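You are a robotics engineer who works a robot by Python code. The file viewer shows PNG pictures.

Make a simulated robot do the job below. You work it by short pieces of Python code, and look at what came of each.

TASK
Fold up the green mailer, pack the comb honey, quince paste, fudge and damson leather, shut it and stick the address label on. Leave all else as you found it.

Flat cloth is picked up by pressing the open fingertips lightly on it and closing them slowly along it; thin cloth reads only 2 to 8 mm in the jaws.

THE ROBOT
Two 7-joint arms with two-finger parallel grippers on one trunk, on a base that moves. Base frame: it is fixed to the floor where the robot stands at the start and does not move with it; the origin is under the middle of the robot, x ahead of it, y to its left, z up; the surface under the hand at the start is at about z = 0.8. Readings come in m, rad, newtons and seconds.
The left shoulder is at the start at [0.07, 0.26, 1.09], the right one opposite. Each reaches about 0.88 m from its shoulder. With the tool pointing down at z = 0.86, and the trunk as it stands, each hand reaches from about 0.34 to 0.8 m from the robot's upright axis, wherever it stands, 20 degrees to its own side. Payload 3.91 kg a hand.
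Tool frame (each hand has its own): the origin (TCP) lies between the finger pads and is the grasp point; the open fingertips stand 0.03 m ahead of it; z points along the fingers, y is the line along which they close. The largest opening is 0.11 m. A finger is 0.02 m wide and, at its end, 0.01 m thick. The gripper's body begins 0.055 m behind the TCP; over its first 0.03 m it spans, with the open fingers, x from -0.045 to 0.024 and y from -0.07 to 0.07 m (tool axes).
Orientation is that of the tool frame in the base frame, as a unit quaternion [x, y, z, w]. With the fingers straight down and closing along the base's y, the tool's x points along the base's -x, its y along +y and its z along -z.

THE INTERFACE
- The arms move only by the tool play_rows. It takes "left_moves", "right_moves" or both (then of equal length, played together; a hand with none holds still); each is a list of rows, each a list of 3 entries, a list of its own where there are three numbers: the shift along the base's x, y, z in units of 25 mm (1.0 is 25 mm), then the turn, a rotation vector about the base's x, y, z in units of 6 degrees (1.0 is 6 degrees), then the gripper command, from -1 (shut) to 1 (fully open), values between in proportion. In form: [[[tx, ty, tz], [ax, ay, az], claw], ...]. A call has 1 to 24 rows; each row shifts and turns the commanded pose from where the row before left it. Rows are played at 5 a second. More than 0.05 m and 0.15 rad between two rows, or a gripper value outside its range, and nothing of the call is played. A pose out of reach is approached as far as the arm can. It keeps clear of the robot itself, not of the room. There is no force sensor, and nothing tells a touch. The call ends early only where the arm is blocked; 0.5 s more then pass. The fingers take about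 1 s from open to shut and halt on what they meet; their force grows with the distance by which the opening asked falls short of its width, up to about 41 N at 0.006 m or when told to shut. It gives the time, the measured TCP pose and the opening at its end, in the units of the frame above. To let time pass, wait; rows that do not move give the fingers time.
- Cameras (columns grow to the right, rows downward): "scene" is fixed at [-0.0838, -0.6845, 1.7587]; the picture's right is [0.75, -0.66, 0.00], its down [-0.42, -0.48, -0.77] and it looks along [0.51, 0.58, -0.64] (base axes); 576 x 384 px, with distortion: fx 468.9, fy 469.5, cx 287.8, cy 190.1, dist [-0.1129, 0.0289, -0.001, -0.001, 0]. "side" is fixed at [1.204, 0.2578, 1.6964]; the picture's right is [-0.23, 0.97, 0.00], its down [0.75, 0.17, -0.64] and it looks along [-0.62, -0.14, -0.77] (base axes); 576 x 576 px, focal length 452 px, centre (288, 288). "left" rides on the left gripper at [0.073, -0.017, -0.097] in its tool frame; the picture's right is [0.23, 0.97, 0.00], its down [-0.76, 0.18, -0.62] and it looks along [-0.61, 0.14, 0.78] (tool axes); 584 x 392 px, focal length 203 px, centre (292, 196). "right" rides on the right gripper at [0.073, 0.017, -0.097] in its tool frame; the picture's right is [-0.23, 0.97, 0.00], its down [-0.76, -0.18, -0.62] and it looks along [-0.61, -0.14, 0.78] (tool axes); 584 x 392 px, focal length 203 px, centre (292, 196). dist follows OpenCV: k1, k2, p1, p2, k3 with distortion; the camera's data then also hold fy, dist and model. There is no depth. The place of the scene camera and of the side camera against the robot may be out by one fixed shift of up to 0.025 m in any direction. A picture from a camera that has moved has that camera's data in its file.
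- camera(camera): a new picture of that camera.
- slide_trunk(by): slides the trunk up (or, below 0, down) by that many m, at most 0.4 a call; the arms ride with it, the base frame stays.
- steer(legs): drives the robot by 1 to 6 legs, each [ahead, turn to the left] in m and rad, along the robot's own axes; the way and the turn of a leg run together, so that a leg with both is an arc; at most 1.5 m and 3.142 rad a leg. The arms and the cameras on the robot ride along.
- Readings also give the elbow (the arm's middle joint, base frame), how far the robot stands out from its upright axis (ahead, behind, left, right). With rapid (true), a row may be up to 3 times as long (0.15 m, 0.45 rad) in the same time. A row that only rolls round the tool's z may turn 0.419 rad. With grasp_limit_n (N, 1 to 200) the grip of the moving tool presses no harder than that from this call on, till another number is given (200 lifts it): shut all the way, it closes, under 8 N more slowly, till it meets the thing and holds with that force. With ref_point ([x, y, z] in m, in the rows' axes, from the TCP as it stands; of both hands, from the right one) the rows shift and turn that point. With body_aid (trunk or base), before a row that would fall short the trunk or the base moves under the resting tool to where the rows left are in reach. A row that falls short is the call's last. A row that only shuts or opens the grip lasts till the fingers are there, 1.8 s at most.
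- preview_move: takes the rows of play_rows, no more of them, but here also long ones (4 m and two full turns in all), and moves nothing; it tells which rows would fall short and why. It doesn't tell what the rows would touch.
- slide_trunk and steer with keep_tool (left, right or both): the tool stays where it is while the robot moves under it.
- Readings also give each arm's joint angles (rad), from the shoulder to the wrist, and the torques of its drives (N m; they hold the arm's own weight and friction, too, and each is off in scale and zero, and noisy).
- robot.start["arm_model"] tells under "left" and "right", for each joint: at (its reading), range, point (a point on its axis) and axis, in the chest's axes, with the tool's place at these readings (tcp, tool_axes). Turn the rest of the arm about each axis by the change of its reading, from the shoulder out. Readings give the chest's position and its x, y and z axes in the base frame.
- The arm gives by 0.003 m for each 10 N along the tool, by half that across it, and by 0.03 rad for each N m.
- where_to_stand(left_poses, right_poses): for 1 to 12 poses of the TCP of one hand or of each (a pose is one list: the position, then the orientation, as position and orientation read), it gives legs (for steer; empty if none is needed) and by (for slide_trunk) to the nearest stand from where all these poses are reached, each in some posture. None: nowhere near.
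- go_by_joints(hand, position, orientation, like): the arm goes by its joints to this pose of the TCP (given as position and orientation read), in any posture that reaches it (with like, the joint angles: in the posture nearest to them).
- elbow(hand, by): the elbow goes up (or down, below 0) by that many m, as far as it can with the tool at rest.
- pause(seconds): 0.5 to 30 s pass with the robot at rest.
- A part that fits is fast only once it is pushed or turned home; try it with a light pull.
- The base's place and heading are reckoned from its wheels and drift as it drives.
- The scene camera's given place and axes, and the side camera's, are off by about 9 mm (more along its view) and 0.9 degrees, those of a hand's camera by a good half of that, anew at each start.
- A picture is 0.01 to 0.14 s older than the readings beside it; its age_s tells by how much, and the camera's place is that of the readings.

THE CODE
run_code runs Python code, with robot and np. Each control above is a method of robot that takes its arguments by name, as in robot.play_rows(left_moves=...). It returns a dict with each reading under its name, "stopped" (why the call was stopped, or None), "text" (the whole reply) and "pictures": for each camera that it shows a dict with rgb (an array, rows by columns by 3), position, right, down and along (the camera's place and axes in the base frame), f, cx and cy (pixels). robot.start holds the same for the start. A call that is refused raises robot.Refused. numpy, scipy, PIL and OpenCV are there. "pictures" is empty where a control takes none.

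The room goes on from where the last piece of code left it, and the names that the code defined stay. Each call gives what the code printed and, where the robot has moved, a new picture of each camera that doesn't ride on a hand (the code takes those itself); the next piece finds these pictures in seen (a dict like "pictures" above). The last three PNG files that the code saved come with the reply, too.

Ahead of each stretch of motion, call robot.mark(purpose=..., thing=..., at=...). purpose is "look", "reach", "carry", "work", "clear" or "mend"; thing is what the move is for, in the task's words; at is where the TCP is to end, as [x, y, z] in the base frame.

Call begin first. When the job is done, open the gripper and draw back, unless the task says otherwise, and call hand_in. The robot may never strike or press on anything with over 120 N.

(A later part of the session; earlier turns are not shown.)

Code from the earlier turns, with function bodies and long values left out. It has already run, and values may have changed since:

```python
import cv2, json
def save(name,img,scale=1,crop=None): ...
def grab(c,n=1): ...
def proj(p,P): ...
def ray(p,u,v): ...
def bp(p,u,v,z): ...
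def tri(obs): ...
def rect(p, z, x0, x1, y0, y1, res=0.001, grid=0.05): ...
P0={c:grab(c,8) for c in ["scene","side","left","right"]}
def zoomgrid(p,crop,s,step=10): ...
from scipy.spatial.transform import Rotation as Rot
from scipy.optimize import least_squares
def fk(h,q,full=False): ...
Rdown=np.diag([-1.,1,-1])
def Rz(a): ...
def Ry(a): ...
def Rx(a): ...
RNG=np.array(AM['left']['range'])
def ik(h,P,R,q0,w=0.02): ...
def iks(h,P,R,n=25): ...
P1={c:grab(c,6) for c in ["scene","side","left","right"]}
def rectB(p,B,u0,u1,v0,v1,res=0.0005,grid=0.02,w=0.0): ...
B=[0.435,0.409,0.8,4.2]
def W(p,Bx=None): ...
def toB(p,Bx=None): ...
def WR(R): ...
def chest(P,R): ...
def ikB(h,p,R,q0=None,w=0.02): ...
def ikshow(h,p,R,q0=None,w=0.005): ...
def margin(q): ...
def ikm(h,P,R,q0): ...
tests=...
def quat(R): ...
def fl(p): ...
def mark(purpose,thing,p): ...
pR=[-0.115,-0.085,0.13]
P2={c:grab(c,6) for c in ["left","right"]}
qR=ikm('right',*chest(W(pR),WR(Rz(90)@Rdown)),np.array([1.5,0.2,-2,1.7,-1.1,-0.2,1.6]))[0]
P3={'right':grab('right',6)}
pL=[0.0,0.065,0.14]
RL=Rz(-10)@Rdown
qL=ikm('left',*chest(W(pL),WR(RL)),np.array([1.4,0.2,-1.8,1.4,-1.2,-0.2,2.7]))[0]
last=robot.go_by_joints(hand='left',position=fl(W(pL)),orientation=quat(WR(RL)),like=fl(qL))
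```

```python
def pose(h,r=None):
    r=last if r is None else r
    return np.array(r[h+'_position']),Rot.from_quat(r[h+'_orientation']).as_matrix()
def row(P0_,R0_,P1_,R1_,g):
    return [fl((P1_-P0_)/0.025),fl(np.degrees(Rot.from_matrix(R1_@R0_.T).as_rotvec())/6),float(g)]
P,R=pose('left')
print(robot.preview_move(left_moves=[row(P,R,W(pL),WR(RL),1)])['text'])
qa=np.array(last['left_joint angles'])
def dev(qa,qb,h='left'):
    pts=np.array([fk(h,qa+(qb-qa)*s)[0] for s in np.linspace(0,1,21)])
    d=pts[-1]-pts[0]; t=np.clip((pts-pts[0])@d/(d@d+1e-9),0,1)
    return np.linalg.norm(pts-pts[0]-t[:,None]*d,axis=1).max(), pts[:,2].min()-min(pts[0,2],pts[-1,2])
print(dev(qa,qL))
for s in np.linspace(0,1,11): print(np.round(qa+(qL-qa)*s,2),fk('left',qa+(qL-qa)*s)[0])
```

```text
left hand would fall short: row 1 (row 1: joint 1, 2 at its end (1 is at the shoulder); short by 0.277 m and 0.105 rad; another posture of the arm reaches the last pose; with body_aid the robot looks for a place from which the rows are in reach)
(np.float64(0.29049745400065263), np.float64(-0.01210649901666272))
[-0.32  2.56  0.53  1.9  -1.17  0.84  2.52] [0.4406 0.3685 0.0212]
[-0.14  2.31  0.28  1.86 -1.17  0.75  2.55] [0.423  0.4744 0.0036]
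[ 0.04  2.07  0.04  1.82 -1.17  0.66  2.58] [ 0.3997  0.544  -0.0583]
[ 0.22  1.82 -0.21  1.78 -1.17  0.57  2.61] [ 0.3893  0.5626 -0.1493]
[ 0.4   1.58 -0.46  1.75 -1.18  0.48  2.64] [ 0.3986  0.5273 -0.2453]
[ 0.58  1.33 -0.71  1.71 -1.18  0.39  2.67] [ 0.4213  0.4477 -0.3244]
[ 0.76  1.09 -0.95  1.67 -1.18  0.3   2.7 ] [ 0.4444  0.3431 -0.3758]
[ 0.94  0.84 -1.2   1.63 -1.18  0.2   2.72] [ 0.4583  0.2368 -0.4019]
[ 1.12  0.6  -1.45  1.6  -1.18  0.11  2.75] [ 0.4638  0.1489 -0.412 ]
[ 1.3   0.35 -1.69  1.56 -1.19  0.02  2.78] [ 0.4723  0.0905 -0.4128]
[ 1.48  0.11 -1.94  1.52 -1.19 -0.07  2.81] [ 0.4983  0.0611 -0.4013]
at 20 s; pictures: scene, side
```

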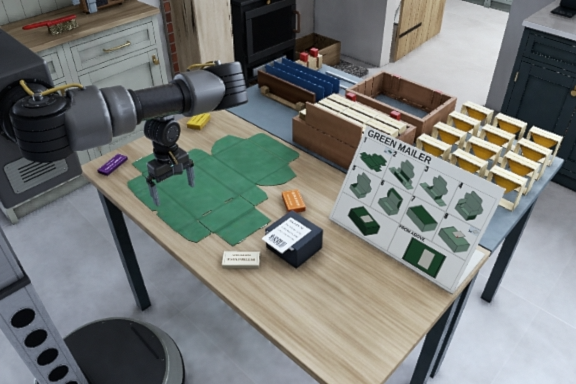

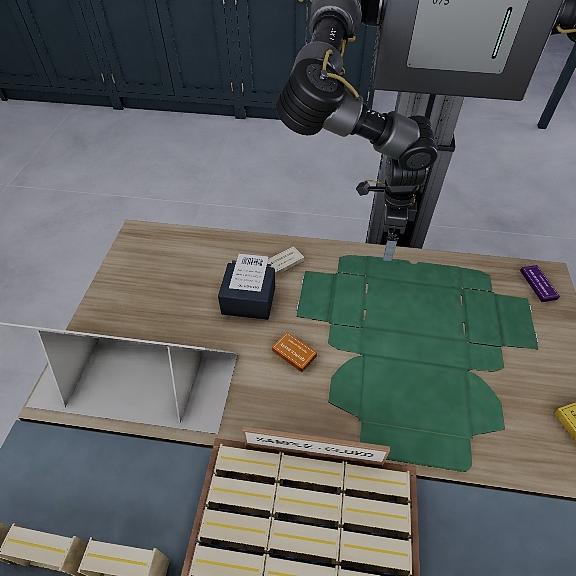

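```python
qv=qa+(qL-qa)*0.53
print(dev(qa,qv),dev(qv,qL))
C=np.array(last['chest axes']).T; c=np.array(last['chest position'])
Pv,Rv=fk('left',qv); Pv=C@Pv+c; Rv=C@Rv; print(Pv,Rv)
mark("reach","green mailer",pL)
last=robot.go_by_joints(hand='left',position=fl(Pv),orientation=quat(Rv),like=fl(qv))
print(last['left_joint angles'],last['stopped'])
last=robot.go_by_joints(hand='left',position=fl(W(pL)),orientation=quat(WR(RL)),like=fl(qL))
print(last['text'])
P4={c:grab(c,6) for c in ["left","right"]}; st4=last
save('a.png',P4['left'],2); save('b.png',P4['right'],2)
```

```text
(np.float64(0.1793765413844031), np.float64(0.0)) (np.float64(0.030434505051520545), np.float64(-0.012159675937633951))
[0.3347 0.8245 0.9986] [[-0.6947 -0.707   0.1323]
 [-0.6126  0.4852 -0.6239]
 [ 0.3769 -0.5145 -0.7703]]
[0.613, 1.246, -0.744, 1.693, -1.199, 0.351, 2.667] None
time: 25.7
left_position: [0.43, 0.4737, 0.9401]
left_orientation: [0.051, 0.999, 0.002, -0.001]
left_gripper_width: 0.11
left_joint angles: [1.45, 0.113, -1.878, 1.51, -1.248, -0.099, 2.794]
left_joint torques: [31.46, 0.05, 8.48, 0.33, -0.01, -0.09, -0.07]
left_elbow: [0.3655, 0.6797, 1.2854]
right_position: [0.3274, 0.3159, 0.93]
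right_orientation: [0.733, -0.68, -0.002, 0.001]
right_gripper_width: 0.1101
right_joint angles: [1.496, 0.155, -2.053, 1.988, -1.141, -0.258, 1.794]
right_joint torques: [15.52, -0.06, 5.72, 1.86, -0.01, 0.02, -0.19]
right_elbow: [0.4032, 0.1157, 1.2952]
trunk travel left (down, up): [-0.85, 0.09]
robot x, y, heading: [-0.0626, 0.3763, 0.072]
stands out: [0.558, 0.284, 0.343, 0.366]
chest position: [-0.0632, 0.3761, 1.3383]
chest axes: [[0.9973, 0.0735, -0.0002], [-0.0735, 0.9973, -0.0002], [0.0001, 0.0002, 1.0]]
at 26 s; pictures: scene, side, a.png, b.png
```

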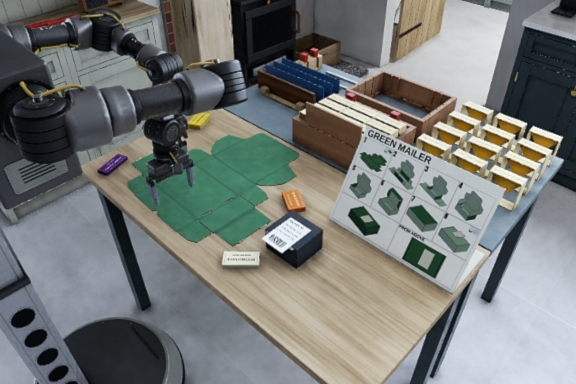

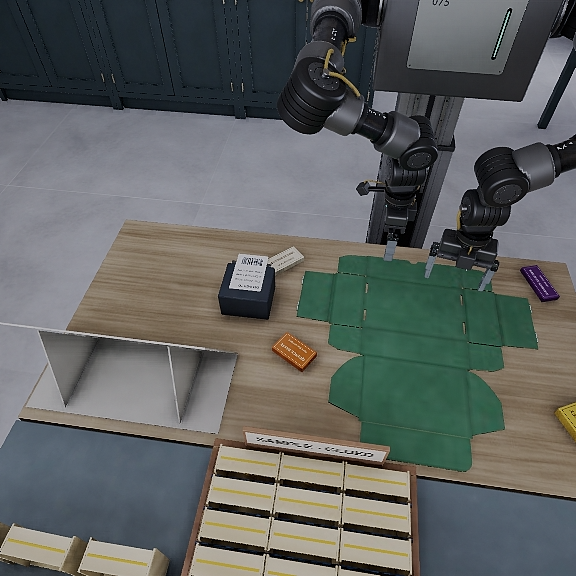

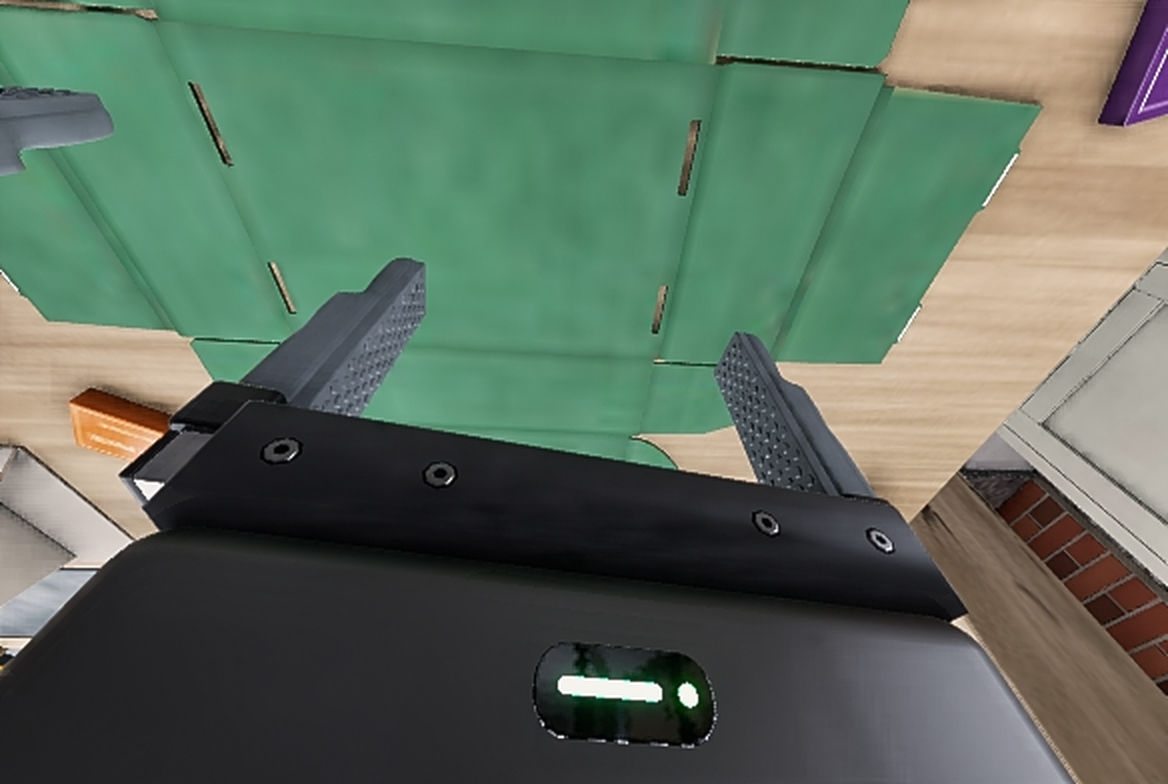

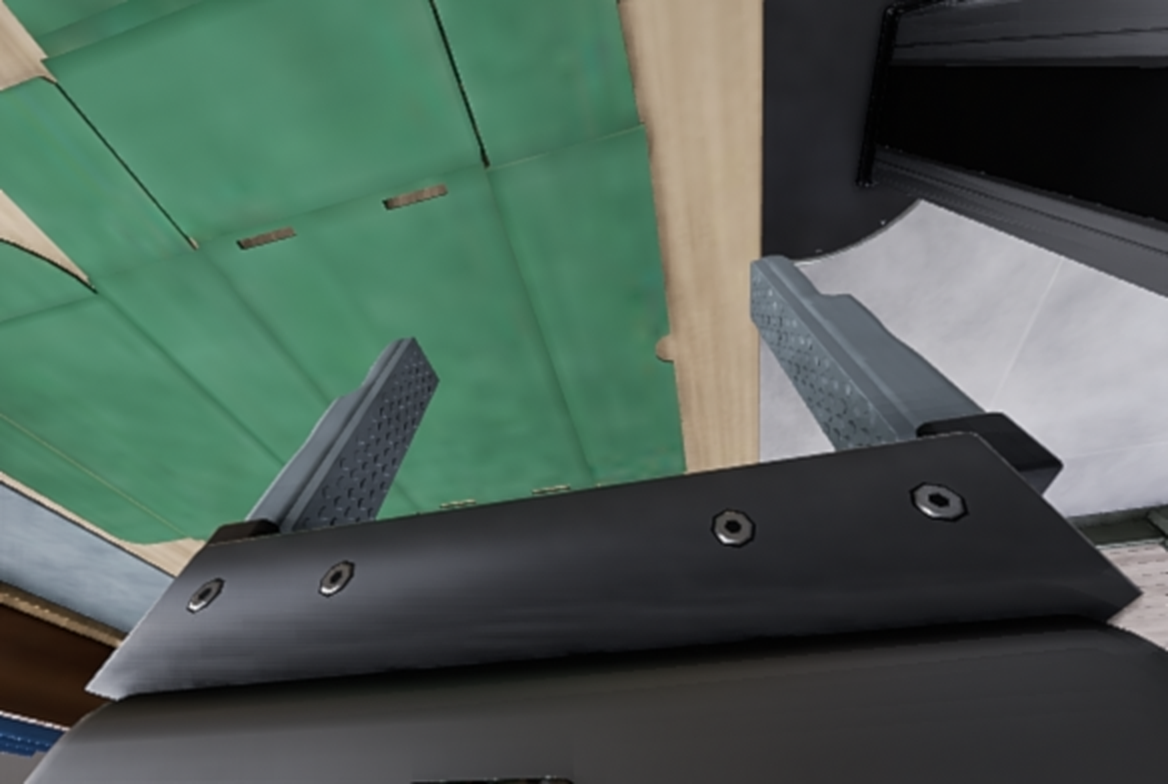

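```python
from scipy.ndimage import map_coordinates
DIM=dict(a=81.,b=125.,fw=157.5,ev=122.,et=199.,eu0=84.5,o1=201.5,o2=207.5,it=283.,iu0=78.,iu1=75.,lid=316.,lv=113.,wt=181.,fl=387.,fv=108.,su0=26.,su1=60.,sv=119.,e1=155.,e2=152.,e3=140.,w1=310.,w2=286.)
DK=list(DIM)
def segs(D):
    S=[] # (p0,p1,outward normal sign by side, kind)
    for s in (1,-1):
        def add(p,q,n,k='e'): S.append((np.array([p[0],s*p[1]])/1e3,np.array([q[0],s*q[1]])/1e3,np.array([n[0],s*n[1]],float),k))
        add((-D['fw'],18),(-D['fw'],115),(-1,0))
        for t in (1,-1):
            add((t*92,D['et']),(t*135,D['et']),(0,1))
            add((t*(D['e1']*0.8+D['e2']*0.2),132.6),(t*(D['e1']*0.1+D['e2']*0.9),169.7),(t,0))
            add((t*(D['iu0']*.9+D['iu1']*.1),215),(t*(D['iu0']*.1+D['iu1']*.9),275.5),(t,0))
            add((t*(D['su0']+5),D['sv']),(t*(D['su1']-5),D['sv']),(0,1),'l')
            add((t*(D['eu0']-1.5),130),(t*(D['eu0']-1.5),190),(t,0),'l')
        add((-22,D['it']),(22,D['it']),(0,1))
        add((235,D['wt']),(280,D['wt']),(0,1))
        add((D['w1']*.85+D['w2']*.15,123.2),(D['w1']*.1+D['w2']*.9,174.2),(0.94,0.33))
        add((325,D['fv']),(365,D['fv']),(0,1))
        add((D['fl'],5),(D['fl'],85),(1,0))
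    return S
def corr(p,x):
    q=dict(p); A=np.array([p['right'],p['down'],p['along']]).T
    U_,_,Vt=np.linalg.svd(A); A=U_@Vt
    A2=A@cv2.Rodrigues(np.array(x[3:6],float))[0]
    q['position']=p['position']+A@np.array(x[:3]); q['right'],q['down'],q['along']=A2.T
    return q
def green(p):
    im=np.asarray(p['rgb'],float); return (im[...,1]-im[...,0])/(im[...,1]+im[...,0]+20)
def measure(p,Bx,D,rad=4,n=6):
    G=green(p); H,Wd=G.shape; out=[]
    for i,(a,b,nn,k) in enumerate(segs(D)):
        for t in np.linspace(0,1,n):
            X=a+(b-a)*t
            uv=proj(p,W([*X,0],Bx)); uv2=proj(p,W([*(X+(b-a)*0.01),0],Bx)); uv3=proj(p,W([*(X+nn*1e-3),0],Bx))
            if (W([*X,0],Bx)-p['position'])@p['along']<0.03: continue
            if not(rad+2<uv[0]<Wd-rad-2 and rad+2<uv[1]<H-rad-2): continue
            d=uv2-uv; d/=np.linalg.norm(d); m=np.array([-d[1],d[0]]); m*=np.sign(m@(uv3-uv))
            ss=np.arange(-rad,rad+.01,0.25)
            pr=np.mean([map_coordinates(G,[uv[1]-.5+ss*m[1]+j*d[1],uv[0]-.5+ss*m[0]+j*d[0]],order=1,mode='nearest') for j in (-1.5,-.5,.5,1.5)],0)
            if k=='e':
                gi,go=pr[:3].mean(),pr[-3:].mean()
                if gi<0.15 or go>-0.02: continue
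                th=(gi+go)/2; j=np.argmax(pr<th); s0=ss[j-1]+0.25*(pr[j-1]-th)/(pr[j-1]-pr[j])
            else:
                g=min(pr[:2].mean(),pr[-2:].mean())
                if g<0.15 or pr.min()>g-0.07: continue
                w=np.clip(g-0.03-pr,0,None); s0=(w*ss).sum()/w.sum()
            out.append((i,t,*(uv+s0*m),*m))
    return np.array(out)
views=[('left',P0['left'],0),('right',P0['right'],0),('side',P1['side'],0),('scene',P1['scene'],0),('left',P1['left'],1),('right',P1['right'],1),('left',P2['left'],1),('right',P2['right'],1),('right',P3['right'],1),('left',P4['left'],1),('right',P4['right'],1)]
def overlay(p,Bx,D,s=2):
    im=cv2.resize(np.asarray(p['rgb']).clip(0,255).astype(np.uint8),None,fx=s,fy=s,interpolation=cv2.INTER_CUBIC)
    for a,b,nn,k in segs(D):
        A=W([[*a,0],[*b,0]],Bx)
        if ((A-p['position'])@p['along']).min()<0.03: continue
        uv=proj(p,A)*s-0.5
        cv2.line(im,tuple((uv[0]*16).astype(int)),tuple((uv[1]*16).astype(int)),(255,0,0),1,cv2.LINE_AA,4)
    return im
def fit1(p,Bx,D,rads=(14,10,7,5,4)):
    Bx=np.array(Bx,float); S=segs(D)
    for rad in rads:
        m=measure(p,Bx,D,rad)
        X=np.array([[*(S[int(i)][0]+(S[int(i)][1]-S[int(i)][0])*t),0] for i,t in m[:,:2]])
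        f=lambda x:np.r_[((proj(p,W(X,x))-m[:,2:4])*m[:,4:6]).sum(1),(x[2]-0.8)*30]
        s=least_squares(f,Bx,loss='soft_l1',f_scale=0.5,x_scale=[.01,.01,.01,1]); Bx=s.x
    return Bx,len(m),np.std(s.fun)
Bs=[]
for c,p,fr in views:
    b0=[0.4638,0.3997,0.8,3.0] if fr==0 else B
    if c=='side': b0=[0.4748,0.409,0.8,3.3]
    o=fit1(p,b0,DIM); Bs.append(o[0]); print(c,fr,o)
for h in ['left','right']:
    P,R=pose(h,st4)
    print(h,[np.round(proj(P4[h],P+R@np.array([x,y,0.03])),1) for y in (-0.055,0.055) for x in (0.01,-0.01)])
save('a.png',zoomgrid(P4['left'],(100,110,440,260),4)); save('b.png',zoomgrid(P4['right'],(130,110,470,270),4))
```

```text
left 0 (array([0.4637, 0.3999, 0.7994, 2.993 ]), 137, np.float64(0.3040018903555545))
right 0 (array([0.4547, 0.4   , 0.8102, 4.0367]), 52, np.float64(0.20023128139794152))
side 0 (array([0.4743, 0.4092, 0.7983, 3.576 ]), 168, np.float64(0.27283801694033144))
scene 0 (array([0.4655, 0.4115, 0.7767, 3.8729]), 136, np.float64(0.3491456438179048))
left 1 (array([0.4354, 0.4063, 0.7955, 3.92  ]), 77, np.float64(0.302477217820301))
right 1 (array([0.4316, 0.4089, 0.8087, 4.6132]), 126, np.float64(0.38376755067964563))
left 1 (array([0.4334, 0.4061, 0.797 , 3.8543]), 125, np.float64(0.2019369857467595))
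right 1 (array([0.4297, 0.4092, 0.8058, 4.5998]), 173, np.float64(0.2860858857730394))
right 1 (array([0.4393, 0.3995, 0.8086, 4.2893]), 43, np.float64(0.3737504895481442))
left 1 (array([0.4359, 0.4074, 0.7972, 3.7797]), 64, np.float64(0.5743761808472235))
right 1 (array([0.4405, 0.3995, 0.8081, 4.291 ]), 42, np.float64(0.39505527206624486))
left [array([213.7, 136.9]), array([213.8, 163.6]), array([370.4, 170.4]), array([358.5, 191.9])]
right [array([217.4, 171.5]), array([228.9, 192.7]), array([373. , 138.2]), array([372.7, 164.5])]
at 26 s; pictures: a.png, b.png
```

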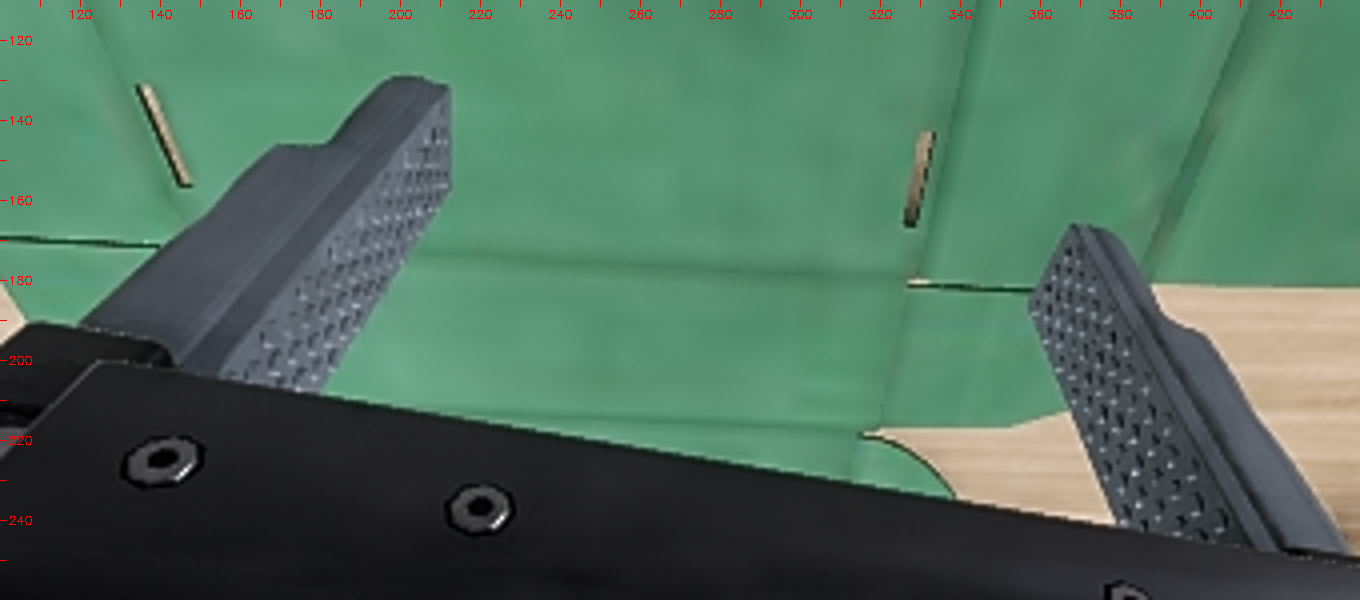

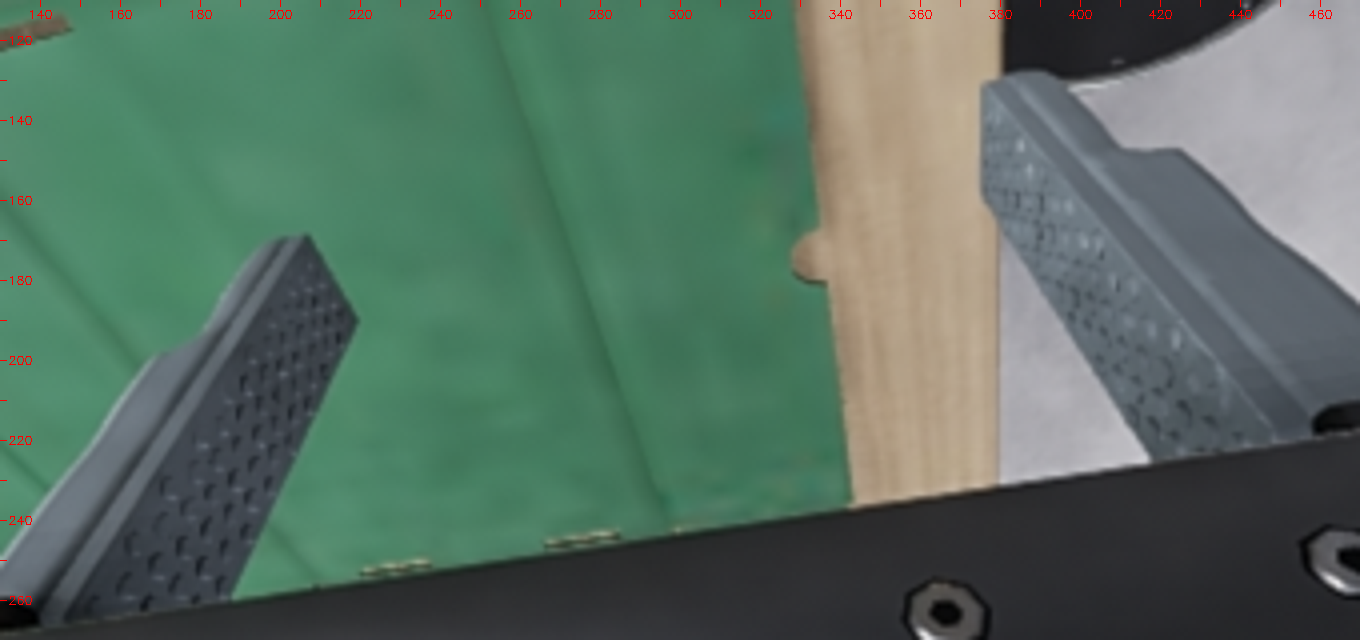

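```python
FP={'left':np.array([(212.3,131.5),(212.6,157.5),(368.5,166),(356.8,185.5)]),'right':np.array([(206.7,168.7),(219.7,190),(375.5,131),(375.3,159.5)])}
M_=[measure(p,b,DIM,4) for (c,p,fr),b in zip(views,Bs)]
CN=['left','right','side','scene']
def unpack(x):
    cam={c:x[6*i:6*i+6] for i,c in enumerate(CN)}
    z=x[24]; b=[[x[25],x[26],z,x[27]],[x[28],x[29],z,x[30]]]
    sc=x[31]; fz,fw_=x[32:34]
    D={k:DIM[k]*sc+x[34+i] for i,k in enumerate(DK)}
    pv=x[34+len(DK):].reshape(-1,6)
    return cam,b,D,fz,fw_,pv
def res(x,zprior=None):
    cam,b,D,fz,fw_,pv=unpack(x); S=segs(D); r=[]
    for (c,p,fr),m,e in zip(views,M_,pv):
        q=corr(p,cam[c]+e)
        X=np.array([[*(S[int(i)][0]+(S[int(i)][1]-S[int(i)][0])*t),0] for i,t in m[:,:2]])
        r.append(((proj(q,W(X,b[fr]))-m[:,2:4])*m[:,4:6]).sum(1)/0.6)
        r.append(e/np.array([4e-4]*3+[2.5e-3]*3))
    for h in ['left','right']:
        P,R=pose(h,st4); q=corr(P4[h],cam[h])
        r.append((proj(q,np.array([P+R@np.array([xx,y,fz]) for y in (-0.055,0.055) for xx in (fw_,-fw_)]))-FP[h]).ravel()/0.7)
        r.append(cam[h]/np.array([.004]*3+[.007]*3))
    for c in ['side','scene']: r.append(cam[c]/np.array([.015]*3+[.012]*3))
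    r.append(x[34:34+len(DK)]/1.5); r.append([(fz-0.03)/0.001,(fw_-0.01)/0.001])
    if zprior: r.append([(x[24]-zprior)/3e-4])
    return np.concatenate(r)
x0=np.r_[np.zeros(24),0.8,0.4638,0.3997,3.0,0.435,0.407,4.2,1,0.03,0.01,np.zeros(len(DK)),np.zeros(6*len(views))]
sol=least_squares(res,x0,loss='soft_l1',x_scale='jac',max_nfev=15)
cam,bb,D,fz,fw_,pv=unpack(sol.x)
print(cam,bb,sol.x[31],fz,fw_,{k:round(v,1) for k,v in D.items()},np.std(sol.fun)); print(pv)
cov=np.linalg.inv(sol.jac.T@sol.jac); print(np.sqrt(np.diag(cov))[:34])
```

```text
{'left': array([ 0.0009,  0.0014, -0.001 , -0.0013,  0.0002, -0.0045]), 'right': array([ 0.0017, -0.0003,  0.0083, -0.0029, -0.003 ,  0.0032]), 'side': array([-0.0045, -0.0058,  0.0058,  0.0038, -0.0017,  0.0014]), 'scene': array([ 0.0032, -0.0025, -0.0176,  0.0025,  0.001 ,  0.0087])} [[np.float64(0.46443739781596444), np.float64(0.3993029734524757), np.float64(0.8007271446746486), np.float64(3.3509408780923597)], [np.float64(0.43684843512515775), np.float64(0.40680953887111343), np.float64(0.8007271446746486), np.float64(4.243765632828915)]] 0.9999583879996767 0.032617345259351865 0.009915682742571376 {'a': np.float64(81.0), 'b': np.float64(125.0), 'fw': np.float64(157.6), 'ev': np.float64(122.0), 'et': np.float64(198.6), 'eu0': np.float64(85.0), 'o1': np.float64(201.5), 'o2': np.float64(207.5), 'it': np.float64(283.4), 'iu0': np.float64(77.3), 'iu1': np.float64(75.0), 'lid': np.float64(316.0), 'lv': np.float64(113.0), 'wt': np.float64(180.7), 'fl': np.float64(386.8), 'fv': np.float64(108.4), 'su0': np.float64(26.0), 'su1': np.float64(60.0), 'sv': np.float64(118.8), 'e1': np.float64(155.4), 'e2': np.float64(151.6), 'e3': np.float64(140.0), 'w1': np.float64(310.7), 'w2': np.float64(285.9)} 0.5842787145210924
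[[ 0.0001 -0.0004 -0.      0.0001 -0.0006 -0.0028]
 [ 0.0001 -0.0001  0.0001  0.0015 -0.0059  0.0004]
 [-0.0001 -0.0001 -0.      0.0014 -0.0004  0.0022]
 [ 0.0001 -0.     -0.      0.0021  0.0007 -0.0001]
 [ 0.     -0.0002 -0.0004  0.0024 -0.0009 -0.0035]
 [ 0.     -0.0017  0.0007 -0.0002 -0.0051 -0.0008]
 [-0.     -0.0001 -0.      0.0001  0.0016 -0.0024]
 [-0.0001 -0.0001 -0.0004 -0.0013 -0.0035  0.0002]
 [ 0.0004 -0.0001  0.0001 -0.007   0.0074  0.0022]
 [ 0.      0.0001 -0.0016 -0.001  -0.0012 -0.0034]
 [ 0.0018  0.     -0.0001 -0.0067  0.0065  0.0015]]
[0.0006 0.0018 0.0023 0.0019 0.002  0.0028 0.0007 0.0017 0.0023 0.0021 0.0034 0.0023 0.0031 0.0034 0.003  0.0037 0.0035 0.0044 0.0047 0.0041 0.0043 0.0041
 0.004  0.0034 0.0028 0.0012 0.0009 0.1714 0.0008 0.0006 0.1406 0.0028 0.0028 0.0004]
at 26 s; pictures: none, as the robot has not moved
```

```python
B=[0.4368,0.4068,0.8,4.24]
CAM=dict(cam)
def cgrab(c,n=4): return corr(grab(c,n),CAM[c])
cmd={h:[*pose(h),0.11] for h in ['left','right']}
def gcmd(w): return float(np.clip(w/0.055-1,-1,1))
def cur(h):  # commanded pose in the box frame
    return toB(cmd[h][0]),Rz(-B[3])@cmd[h][1],cmd[h][2]
def meas(h):
    P,R=pose(h); return toB(P),Rz(-B[3])@R,last[h+'_gripper_width']
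def seg(a,b,n,ease=False):
    out=[]; rv=Rot.from_matrix(b[1]@a[1].T).as_rotvec()
    for i in range(1,n+1):
        s=i/n
        if ease=='out': s=1-(1-s)**2
        elif ease: s=s*s*(3-2*s)
        out.append((np.array(a[0])+(np.array(b[0])-np.array(a[0]))*s,Rot.from_rotvec(rv*s).as_matrix()@a[1],a[2]+(b[2]-a[2])*s))
    return out
def mkrows(h,path):
    P,R=cmd[h][:2]; rows=[]
    for p,r_,g in path:
        P2_,R2_=W(p),WR(r_); rows.append(row(P,R,P2_,R2_,gcmd(g))); P,R=P2_,R2_
    return rows
def status():
    for h in ['left','right']:
        p,R,g=meas(h); pc,Rc,gc=cur(h)
        print(h,'pos',np.round(p*1e3,1),'err',np.round((p-pc)*1e3,1),'rot err',np.round(np.degrees(Rot.from_matrix(R@Rc.T).as_rotvec()),2),'g %.1f/%.1f'%(g*1e3,gc*1e3),np.round(last[h+'_joint angles'],2))
def preview(L=None,R=None):
    kw={}
    n=max(len(L or []),len(R or []))
    idx=np.unique(np.round(np.linspace(0,n-1,min(n,24))).astype(int))
    for h,pa in (('left',L),('right',R)):
        if pa:
            pa=list(pa)+[pa[-1]]*(n-len(pa)); kw[h+'_moves']=mkrows(h,[pa[i] for i in idx])
    t=robot.preview_move(**kw)['text']; print('preview:',t); return t.startswith('every')
def play(L=None,R=None,quiet=False,**kw):
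    global last
    n=max(len(L or []),len(R or []))
    paths={h:list(pa)+[pa[-1]]*(n-len(pa)) for h,pa in (('left',L),('right',R)) if pa}
    nch=int(np.ceil(n/24)); edges=np.round(np.linspace(0,n,nch+1)).astype(int)
    for i0,i1 in zip(edges[:-1],edges[1:]):
        a={h+'_moves':mkrows(h,pa[i0:i1]) for h,pa in paths.items()}
        last=robot.play_rows(**a,**kw)
        for h,pa in paths.items():
            p,r_,g=pa[i1-1]; cmd[h]=[W(p),WR(r_),g]
        if last['stopped']:
            print('STOPPED',last['stopped'])
            for h in paths: cmd[h]=[*pose(h),cmd[h][2]]
            status(); return False
    if not quiet: status()
    return True
TIP=0.03
def at_tip(tip,R,g,side=0,x=0):  # TCP pose so that a fingertip point lies at tip
    return (np.array(tip,float)-R@np.array([x,side*g/2,TIP]),R,g)
hold=(np.array([0.0,0.062,0.036]),RL,0.085)
L=seg(cur('left'),hold,7,'out')+seg(hold,(np.array([0.0,0.062,0.028]),RL,0.085),3)
RF=Ry(-2)@Rz(90)@Rdown
R_=seg(cur('right'),at_tip([-0.165,-0.085,0.008],RF,0.10,+1),8,'out')
if preview(L,R_):
    mark("reach","green mailer",L[-1][0])
    play(L,R_)
print(last['text'])
p=cgrab('right'); save('a.png',overlay(p,B,D))
```

```text
preview: every row is in reach
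left pos [ 0.2 62.8 33. ] err [0.2 0.8 5. ] rot err [-0.13 -0.1  -0.08] g 86.1/85.0 [ 1.28  0.04 -2.    1.23 -1.06 -0.14  2.62]
right pos [-118.1  -85.1   40.1] err [-2.  -0.1  0.4] rot err [-0.16 -0.18  0.05] g 100.9/100.0 [ 1.32  0.13 -2.15  1.79 -1.02 -0.42  1.63]
time: 27.9
left_position: [0.4324, 0.4694, 0.833]
left_orientation: [0.051, 0.999, -0.001, 0.001]
left_gripper_width: 0.0861
left_joint angles: [1.276, 0.037, -2.002, 1.234, -1.061, -0.141, 2.623]
left_joint torques: [23.71, -1.38, 4.49, -0.53, 0.45, -0.21, -0.16]
left_elbow: [0.3483, 0.6528, 1.2152]
right_position: [0.3253, 0.3132, 0.8401]
right_orientation: [0.733, -0.68, 0.014, -0.013]
right_gripper_width: 0.1009
right_joint angles: [1.316, 0.133, -2.15, 1.794, -1.023, -0.415, 1.63]
right_joint torques: [14.77, -1.06, 5.33, 2.06, -0.02, -0.02, -0.21]
right_elbow: [0.3883, 0.1239, 1.229]
left joints allow a turn about the tool's z of: [5.934, -0.698]
right joints allow a turn about the tool's z of: [1.396, -4.712]
trunk travel left (down, up): [-0.85, 0.09]
robot x, y, heading: [-0.0626, 0.3763, 0.072]
stands out: [0.566, 0.284, 0.329, 0.354]
chest position: [-0.0629, 0.3764, 1.3381]
chest axes: [[0.9973, 0.0735, 0.0011], [-0.0735, 0.9973, -0.0001], [-0.0011, 0.0, 1.0]]
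at 28 s; pictures: scene, side, a.png
```

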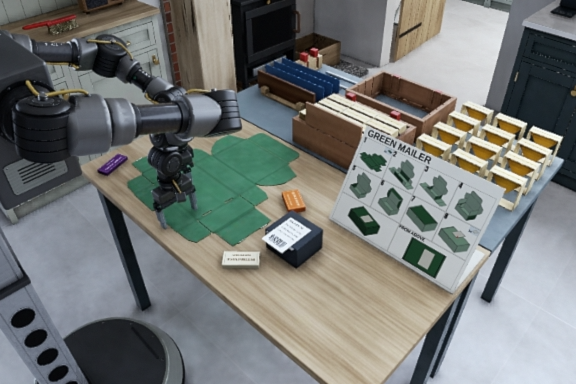

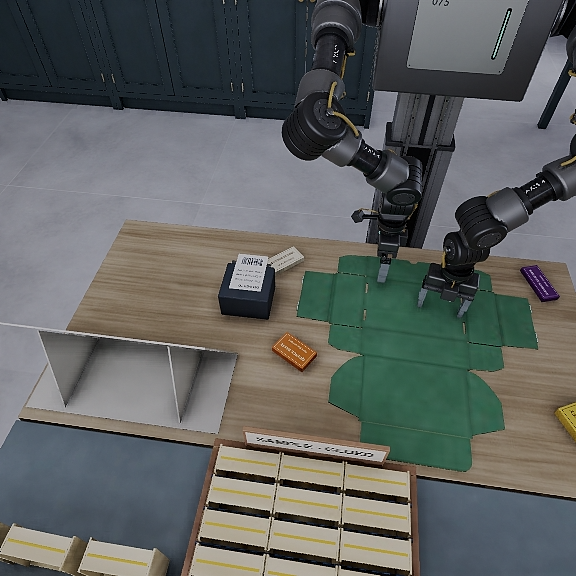

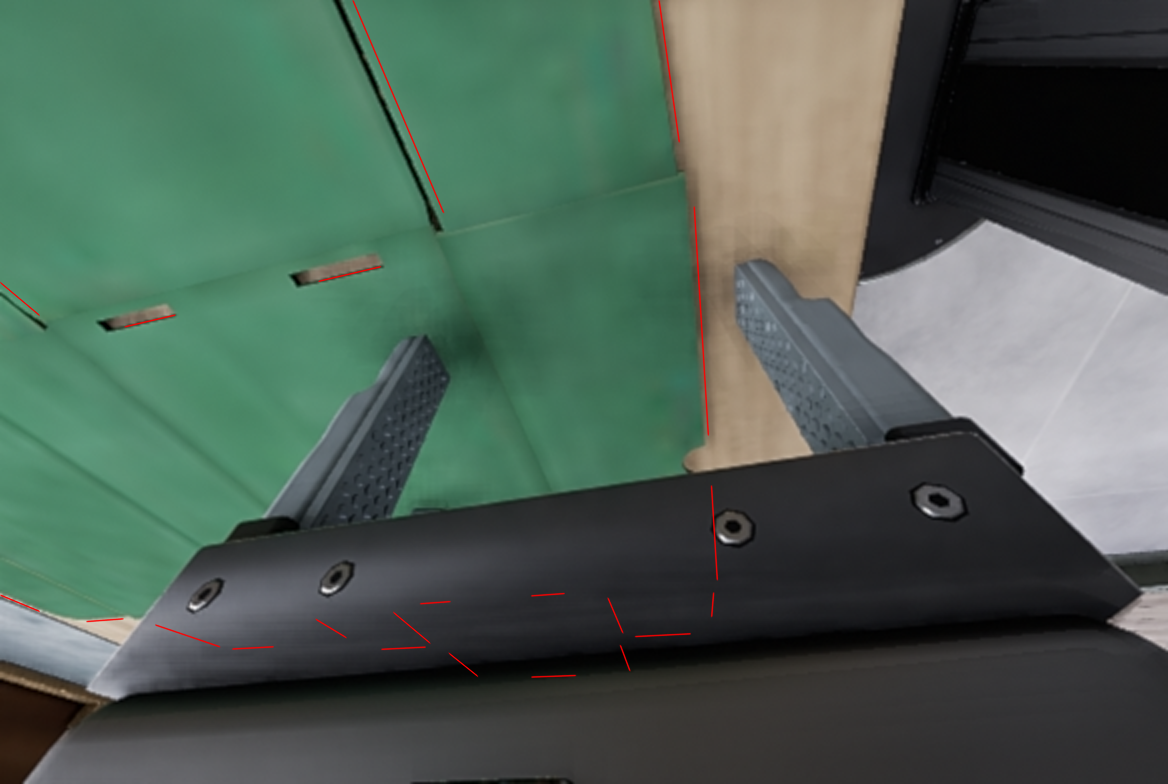

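```python
p=cgrab('right',6); pl=cgrab('left',6)
for q in (p,pl):
    print(fit1(q,B,D,rads=(10,7,5)))
save('a.png',zoomgrid(p,(130,70,420,250),4))
save('b.png',pl,2)
P,R=pose('right')
for uv in [(368,133),(369,160)]:
    print(toB(bp(p,*uv,P[2]-0.0318)))
print(toB(P+R@np.array([0.01,0.0505,0.03])))
for uv in [(344,100),(348,160),(352,220),(220,116)]:
    print(uv,toB(bp(p,*uv,0.8)),toB(bp(p,*uv,0.803)))
```

```text
(array([0.4388, 0.4049, 0.799 , 4.2249]), 29, np.float64(0.5167181495223772))
(array([0.4388, 0.4069, 0.8001, 4.2213]), 33, np.float64(0.5772059297054793))
[-0.1674 -0.0978  0.0083]
[-0.168  -0.0789  0.0083]
[-0.1674 -0.0952  0.0082]
(344, 100) [-0.1559 -0.1173  0.    ] [-0.1555 -0.1182  0.003 ]
(348, 160) [-0.1557 -0.0769  0.    ] [-0.1553 -0.0786  0.003 ]
(352, 220) [-0.1555 -0.0153  0.    ] [-0.1551 -0.0185  0.003 ]
(220, 116) [-0.0798 -0.1249  0.    ] [-0.0811 -0.1256  0.003 ]
at 28 s; pictures: a.png, b.png
```

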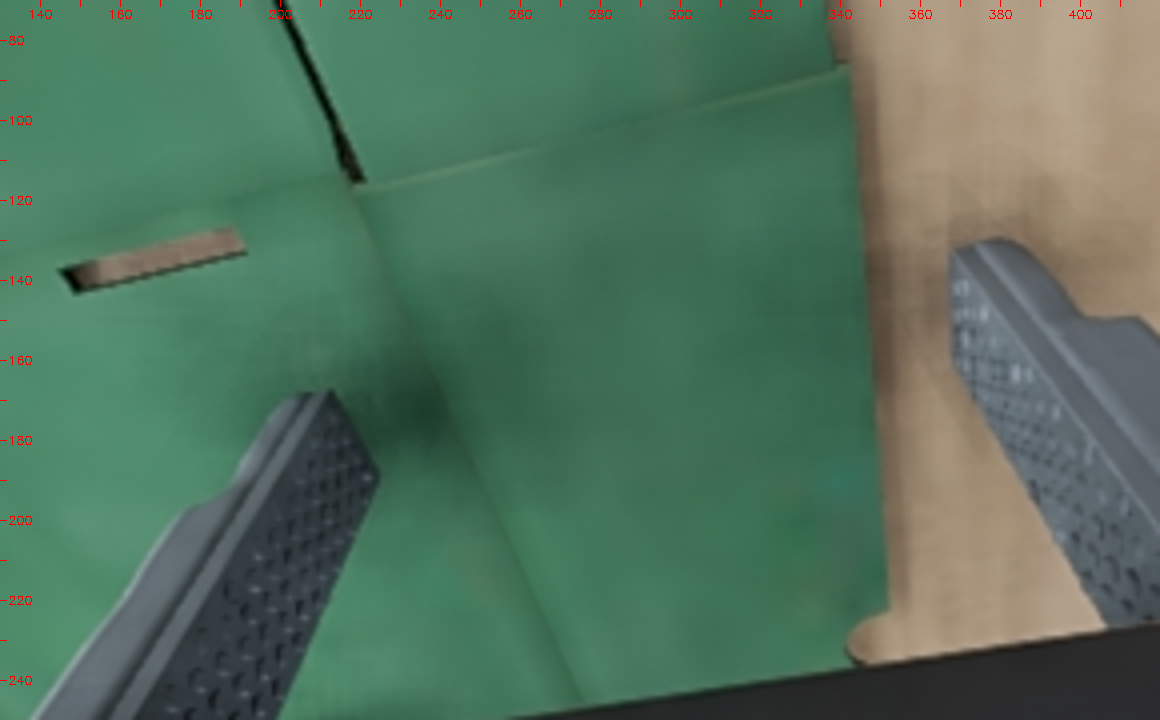

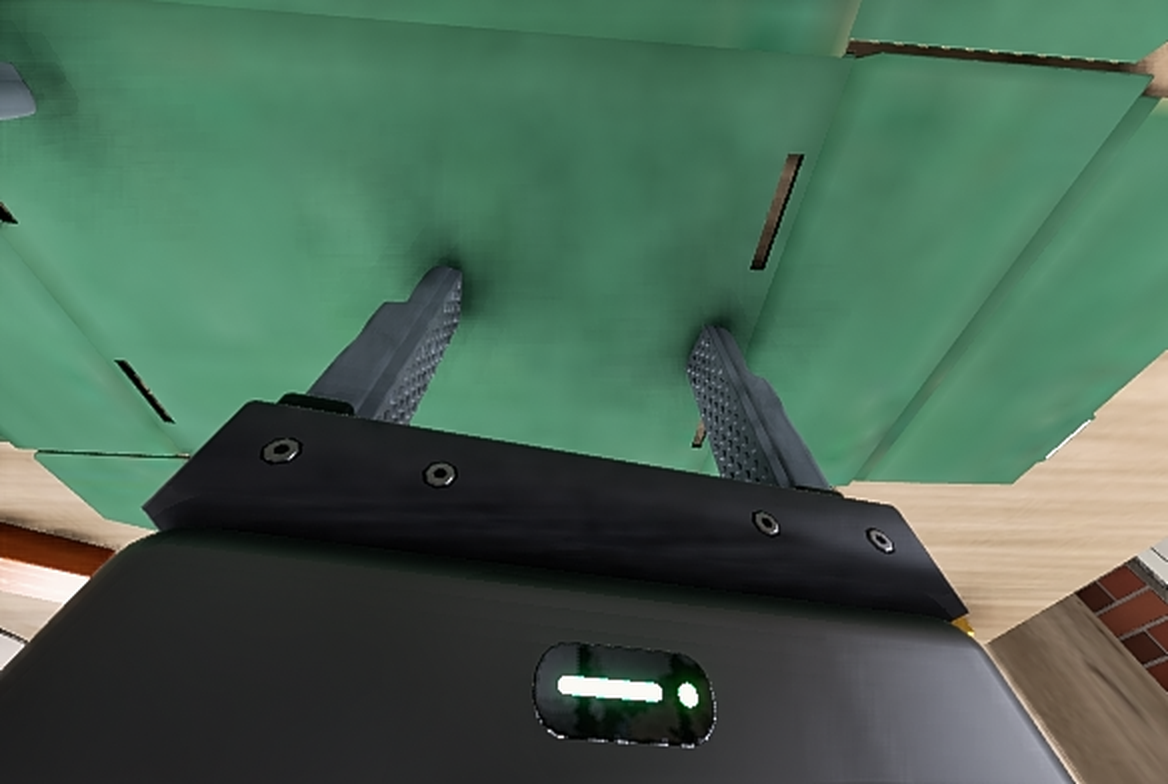

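```python
B=[0.4388,0.406,0.8,4.23]
def tipm(h,side):
    p,R,g=meas(h); return p+R@np.array([0,side*g/2,TIP])
a1=at_tip([-0.163,-0.085,0.0],RF,0.10,+1)
R_=seg(cur('right'),a1,3)
mark("reach","green mailer front wall",a1[0])
play(R=R_,grasp_limit_n=6)
print(tipm('right',1),last['right_joint torques'])
```

```text
left pos [-1.7 63.7 33. ] err [0.2 0.8 5. ] rot err [-0.13 -0.1  -0.08] g 86.1/85.0 [ 1.28  0.04 -2.    1.23 -1.06 -0.14  2.62]
right pos [-115.6  -84.4   32.5] err [-1.6  0.6  0.8] rot err [-0.32 -0.02  0.22] g 100.9/100.0 [ 1.3   0.13 -2.15  1.76 -1.01 -0.41  1.6 ]
[-0.165  -0.0848  0.0007] [14.55, -0.6, 5.33, 1.66, 0.16, -0.1, -0.23]
at 29 s; pictures: scene, side
```

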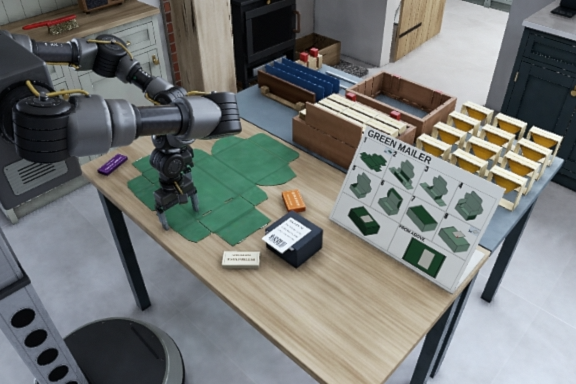

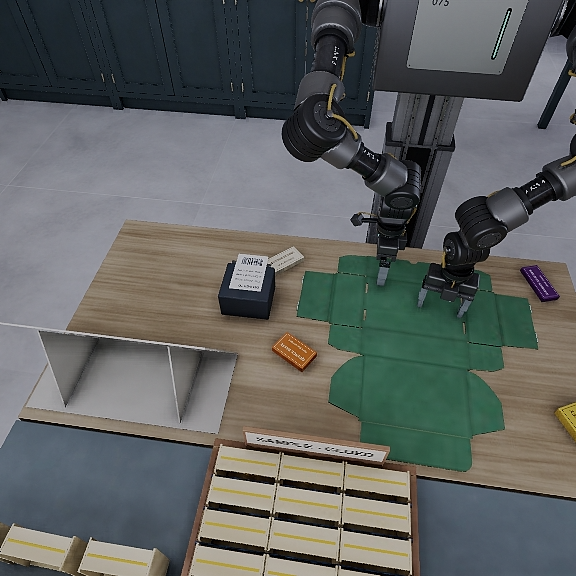

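```python
a2=at_tip([-0.1605,-0.085,-0.0008],RF,0.10,+1); a3=at_tip([-0.152,-0.085,-0.0008],RF,0.10,+1)
mark("work","green mailer front wall",a3[0])
play(R=seg(cur('right'),a2,1)+seg(a2,a3,3))
print(tipm('right',1),last['right_joint torques'])
p=cgrab('right',4); save('a.png',zoomgrid(p,(130,70,420,250),4))
```

```text
left pos [-1.7 63.7 33. ] err [0.2 0.8 5. ] rot err [-0.14 -0.21  0.03] g 86.1/85.0 [ 1.28  0.04 -2.    1.23 -1.06 -0.14  2.62]
right pos [-107.5  -85.    32.7] err [-4.4 -0.   1.8] rot err [-0.14  0.46  0.23] g 101.7/100.0 [ 1.31  0.14 -2.15  1.73 -1.   -0.38  1.56]
[-0.1575 -0.0853  0.0013] [17.6, -0.18, 6.13, 0.29, 0.22, -1.27, -0.2]
at 30 s; pictures: scene, side, a.png
```

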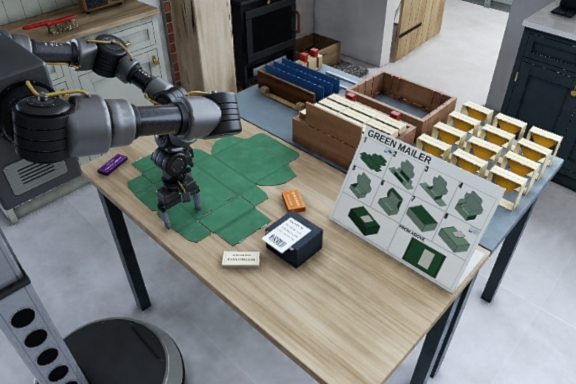

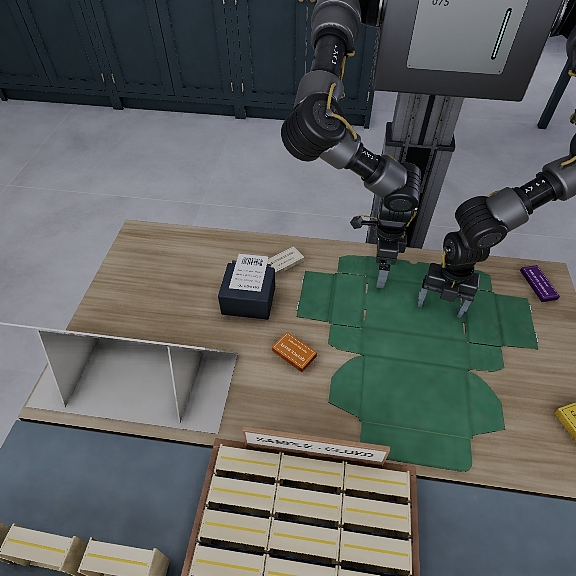

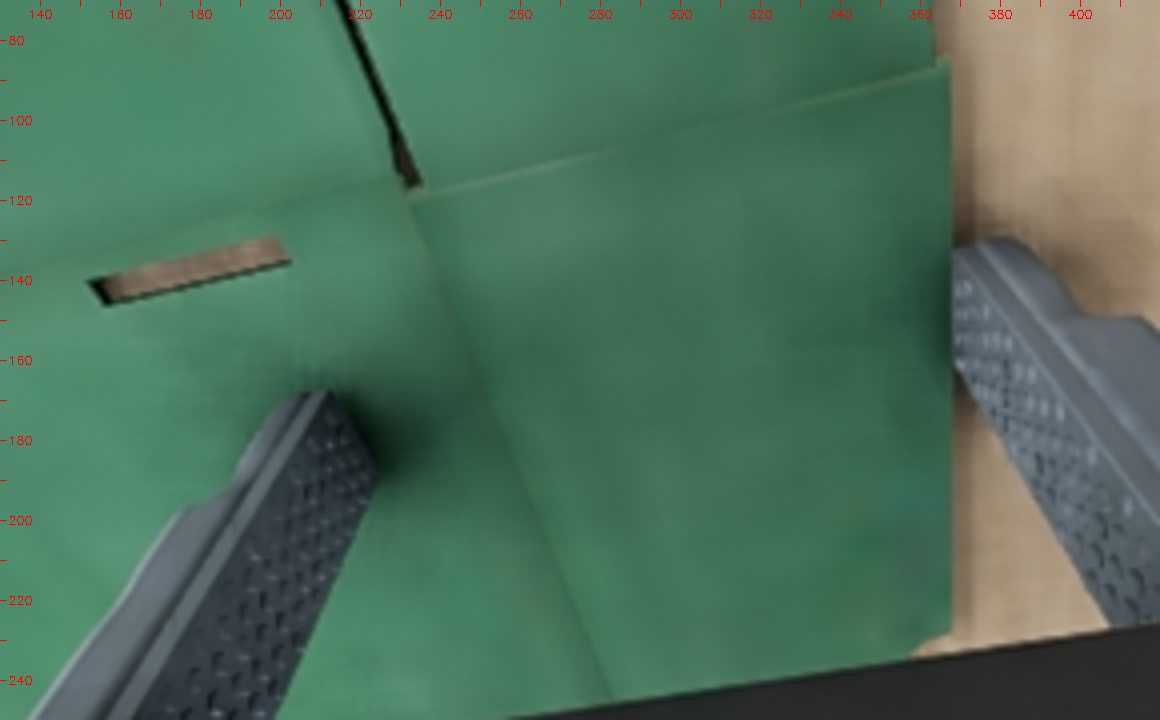

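```python
def fw_tip(th,pre=0.0055,dz=0.0,Lw=0.0765):
    t=np.radians(th)
    return [-0.081-Lw*np.cos(t)+pre,-0.085,0.0+Lw*np.sin(t)-dz]
R_=[at_tip(fw_tip(th,0.0055-0.001*th/45),RF,0.10,+1) for th in [2,5,9,14,20,26,32,38,44]]
mark("work","green mailer front wall",R_[-1][0])
play(R=R_)
print(tipm('right',1),last['right_joint torques'])
p=cgrab('right',4); save('a.png',p,2)
```

```text
left pos [-1.2 63.7 33. ] err [0.7 0.7 5. ] rot err [ 0.1  -0.13  0.14] g 86.1/85.0 [ 1.27  0.04 -2.    1.23 -1.06 -0.14  2.62]
right pos [-84.5 -85.2  85.4] err [-1.9 -0.2  0.5] rot err [-0.25 -0.26  0.15] g 101.1/100.0 [ 1.42  0.16 -2.1   1.8  -1.07 -0.3   1.62]
[-0.1338 -0.0855  0.0534] [16.22, -0.63, 5.78, 1.82, -0.14, -0.02, -0.13]
at 32 s; pictures: scene, side, a.png
```

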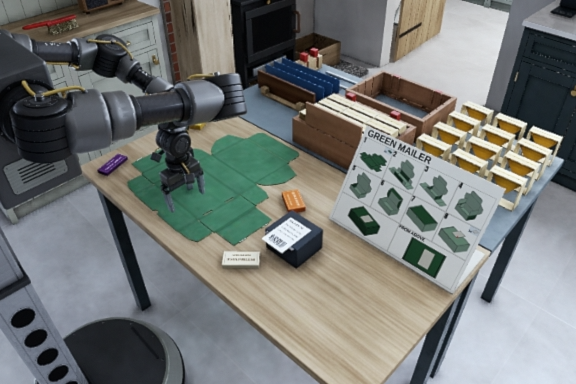

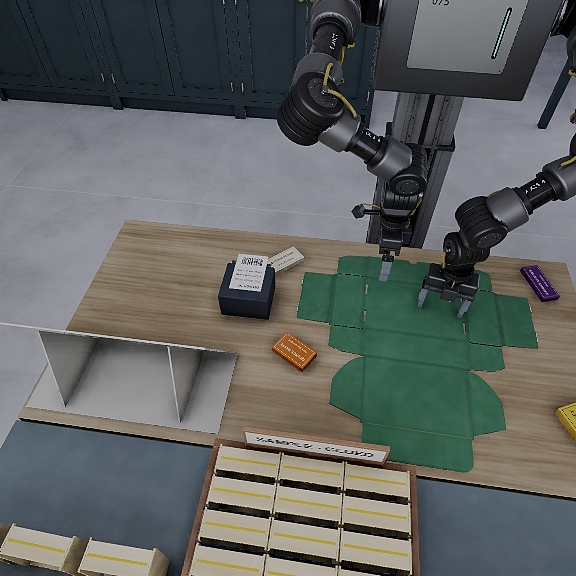

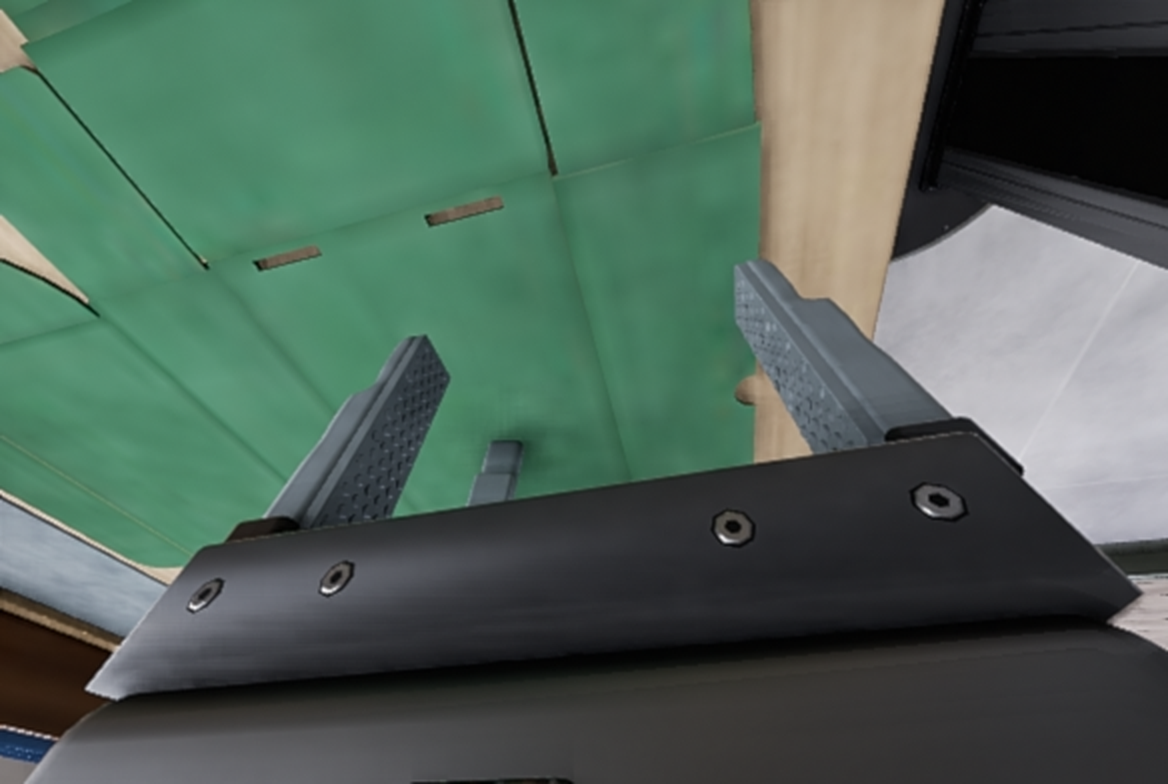

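```python
pl=cgrab('left',4)
print(fit1(p,B,D,rads=(8,5)),fit1(pl,B,D,rads=(8,5)))
save('a.png',overlay(p,B,D,3)[:700,300:1400])
save('b.png',zoomgrid(pl,(180,100,420,240),5))
sd=cgrab('side',10); save('c.png',sd,8,(330,240,500,300))
```

```text
(array([0.4397, 0.4042, 0.8024, 4.5076]), 30, np.float64(0.4419529065739918)) (array([0.4405, 0.4073, 0.8002, 4.7733]), 33, np.float64(0.5742726598451114))
at 32 s; pictures: a.png, b.png, c.png
```

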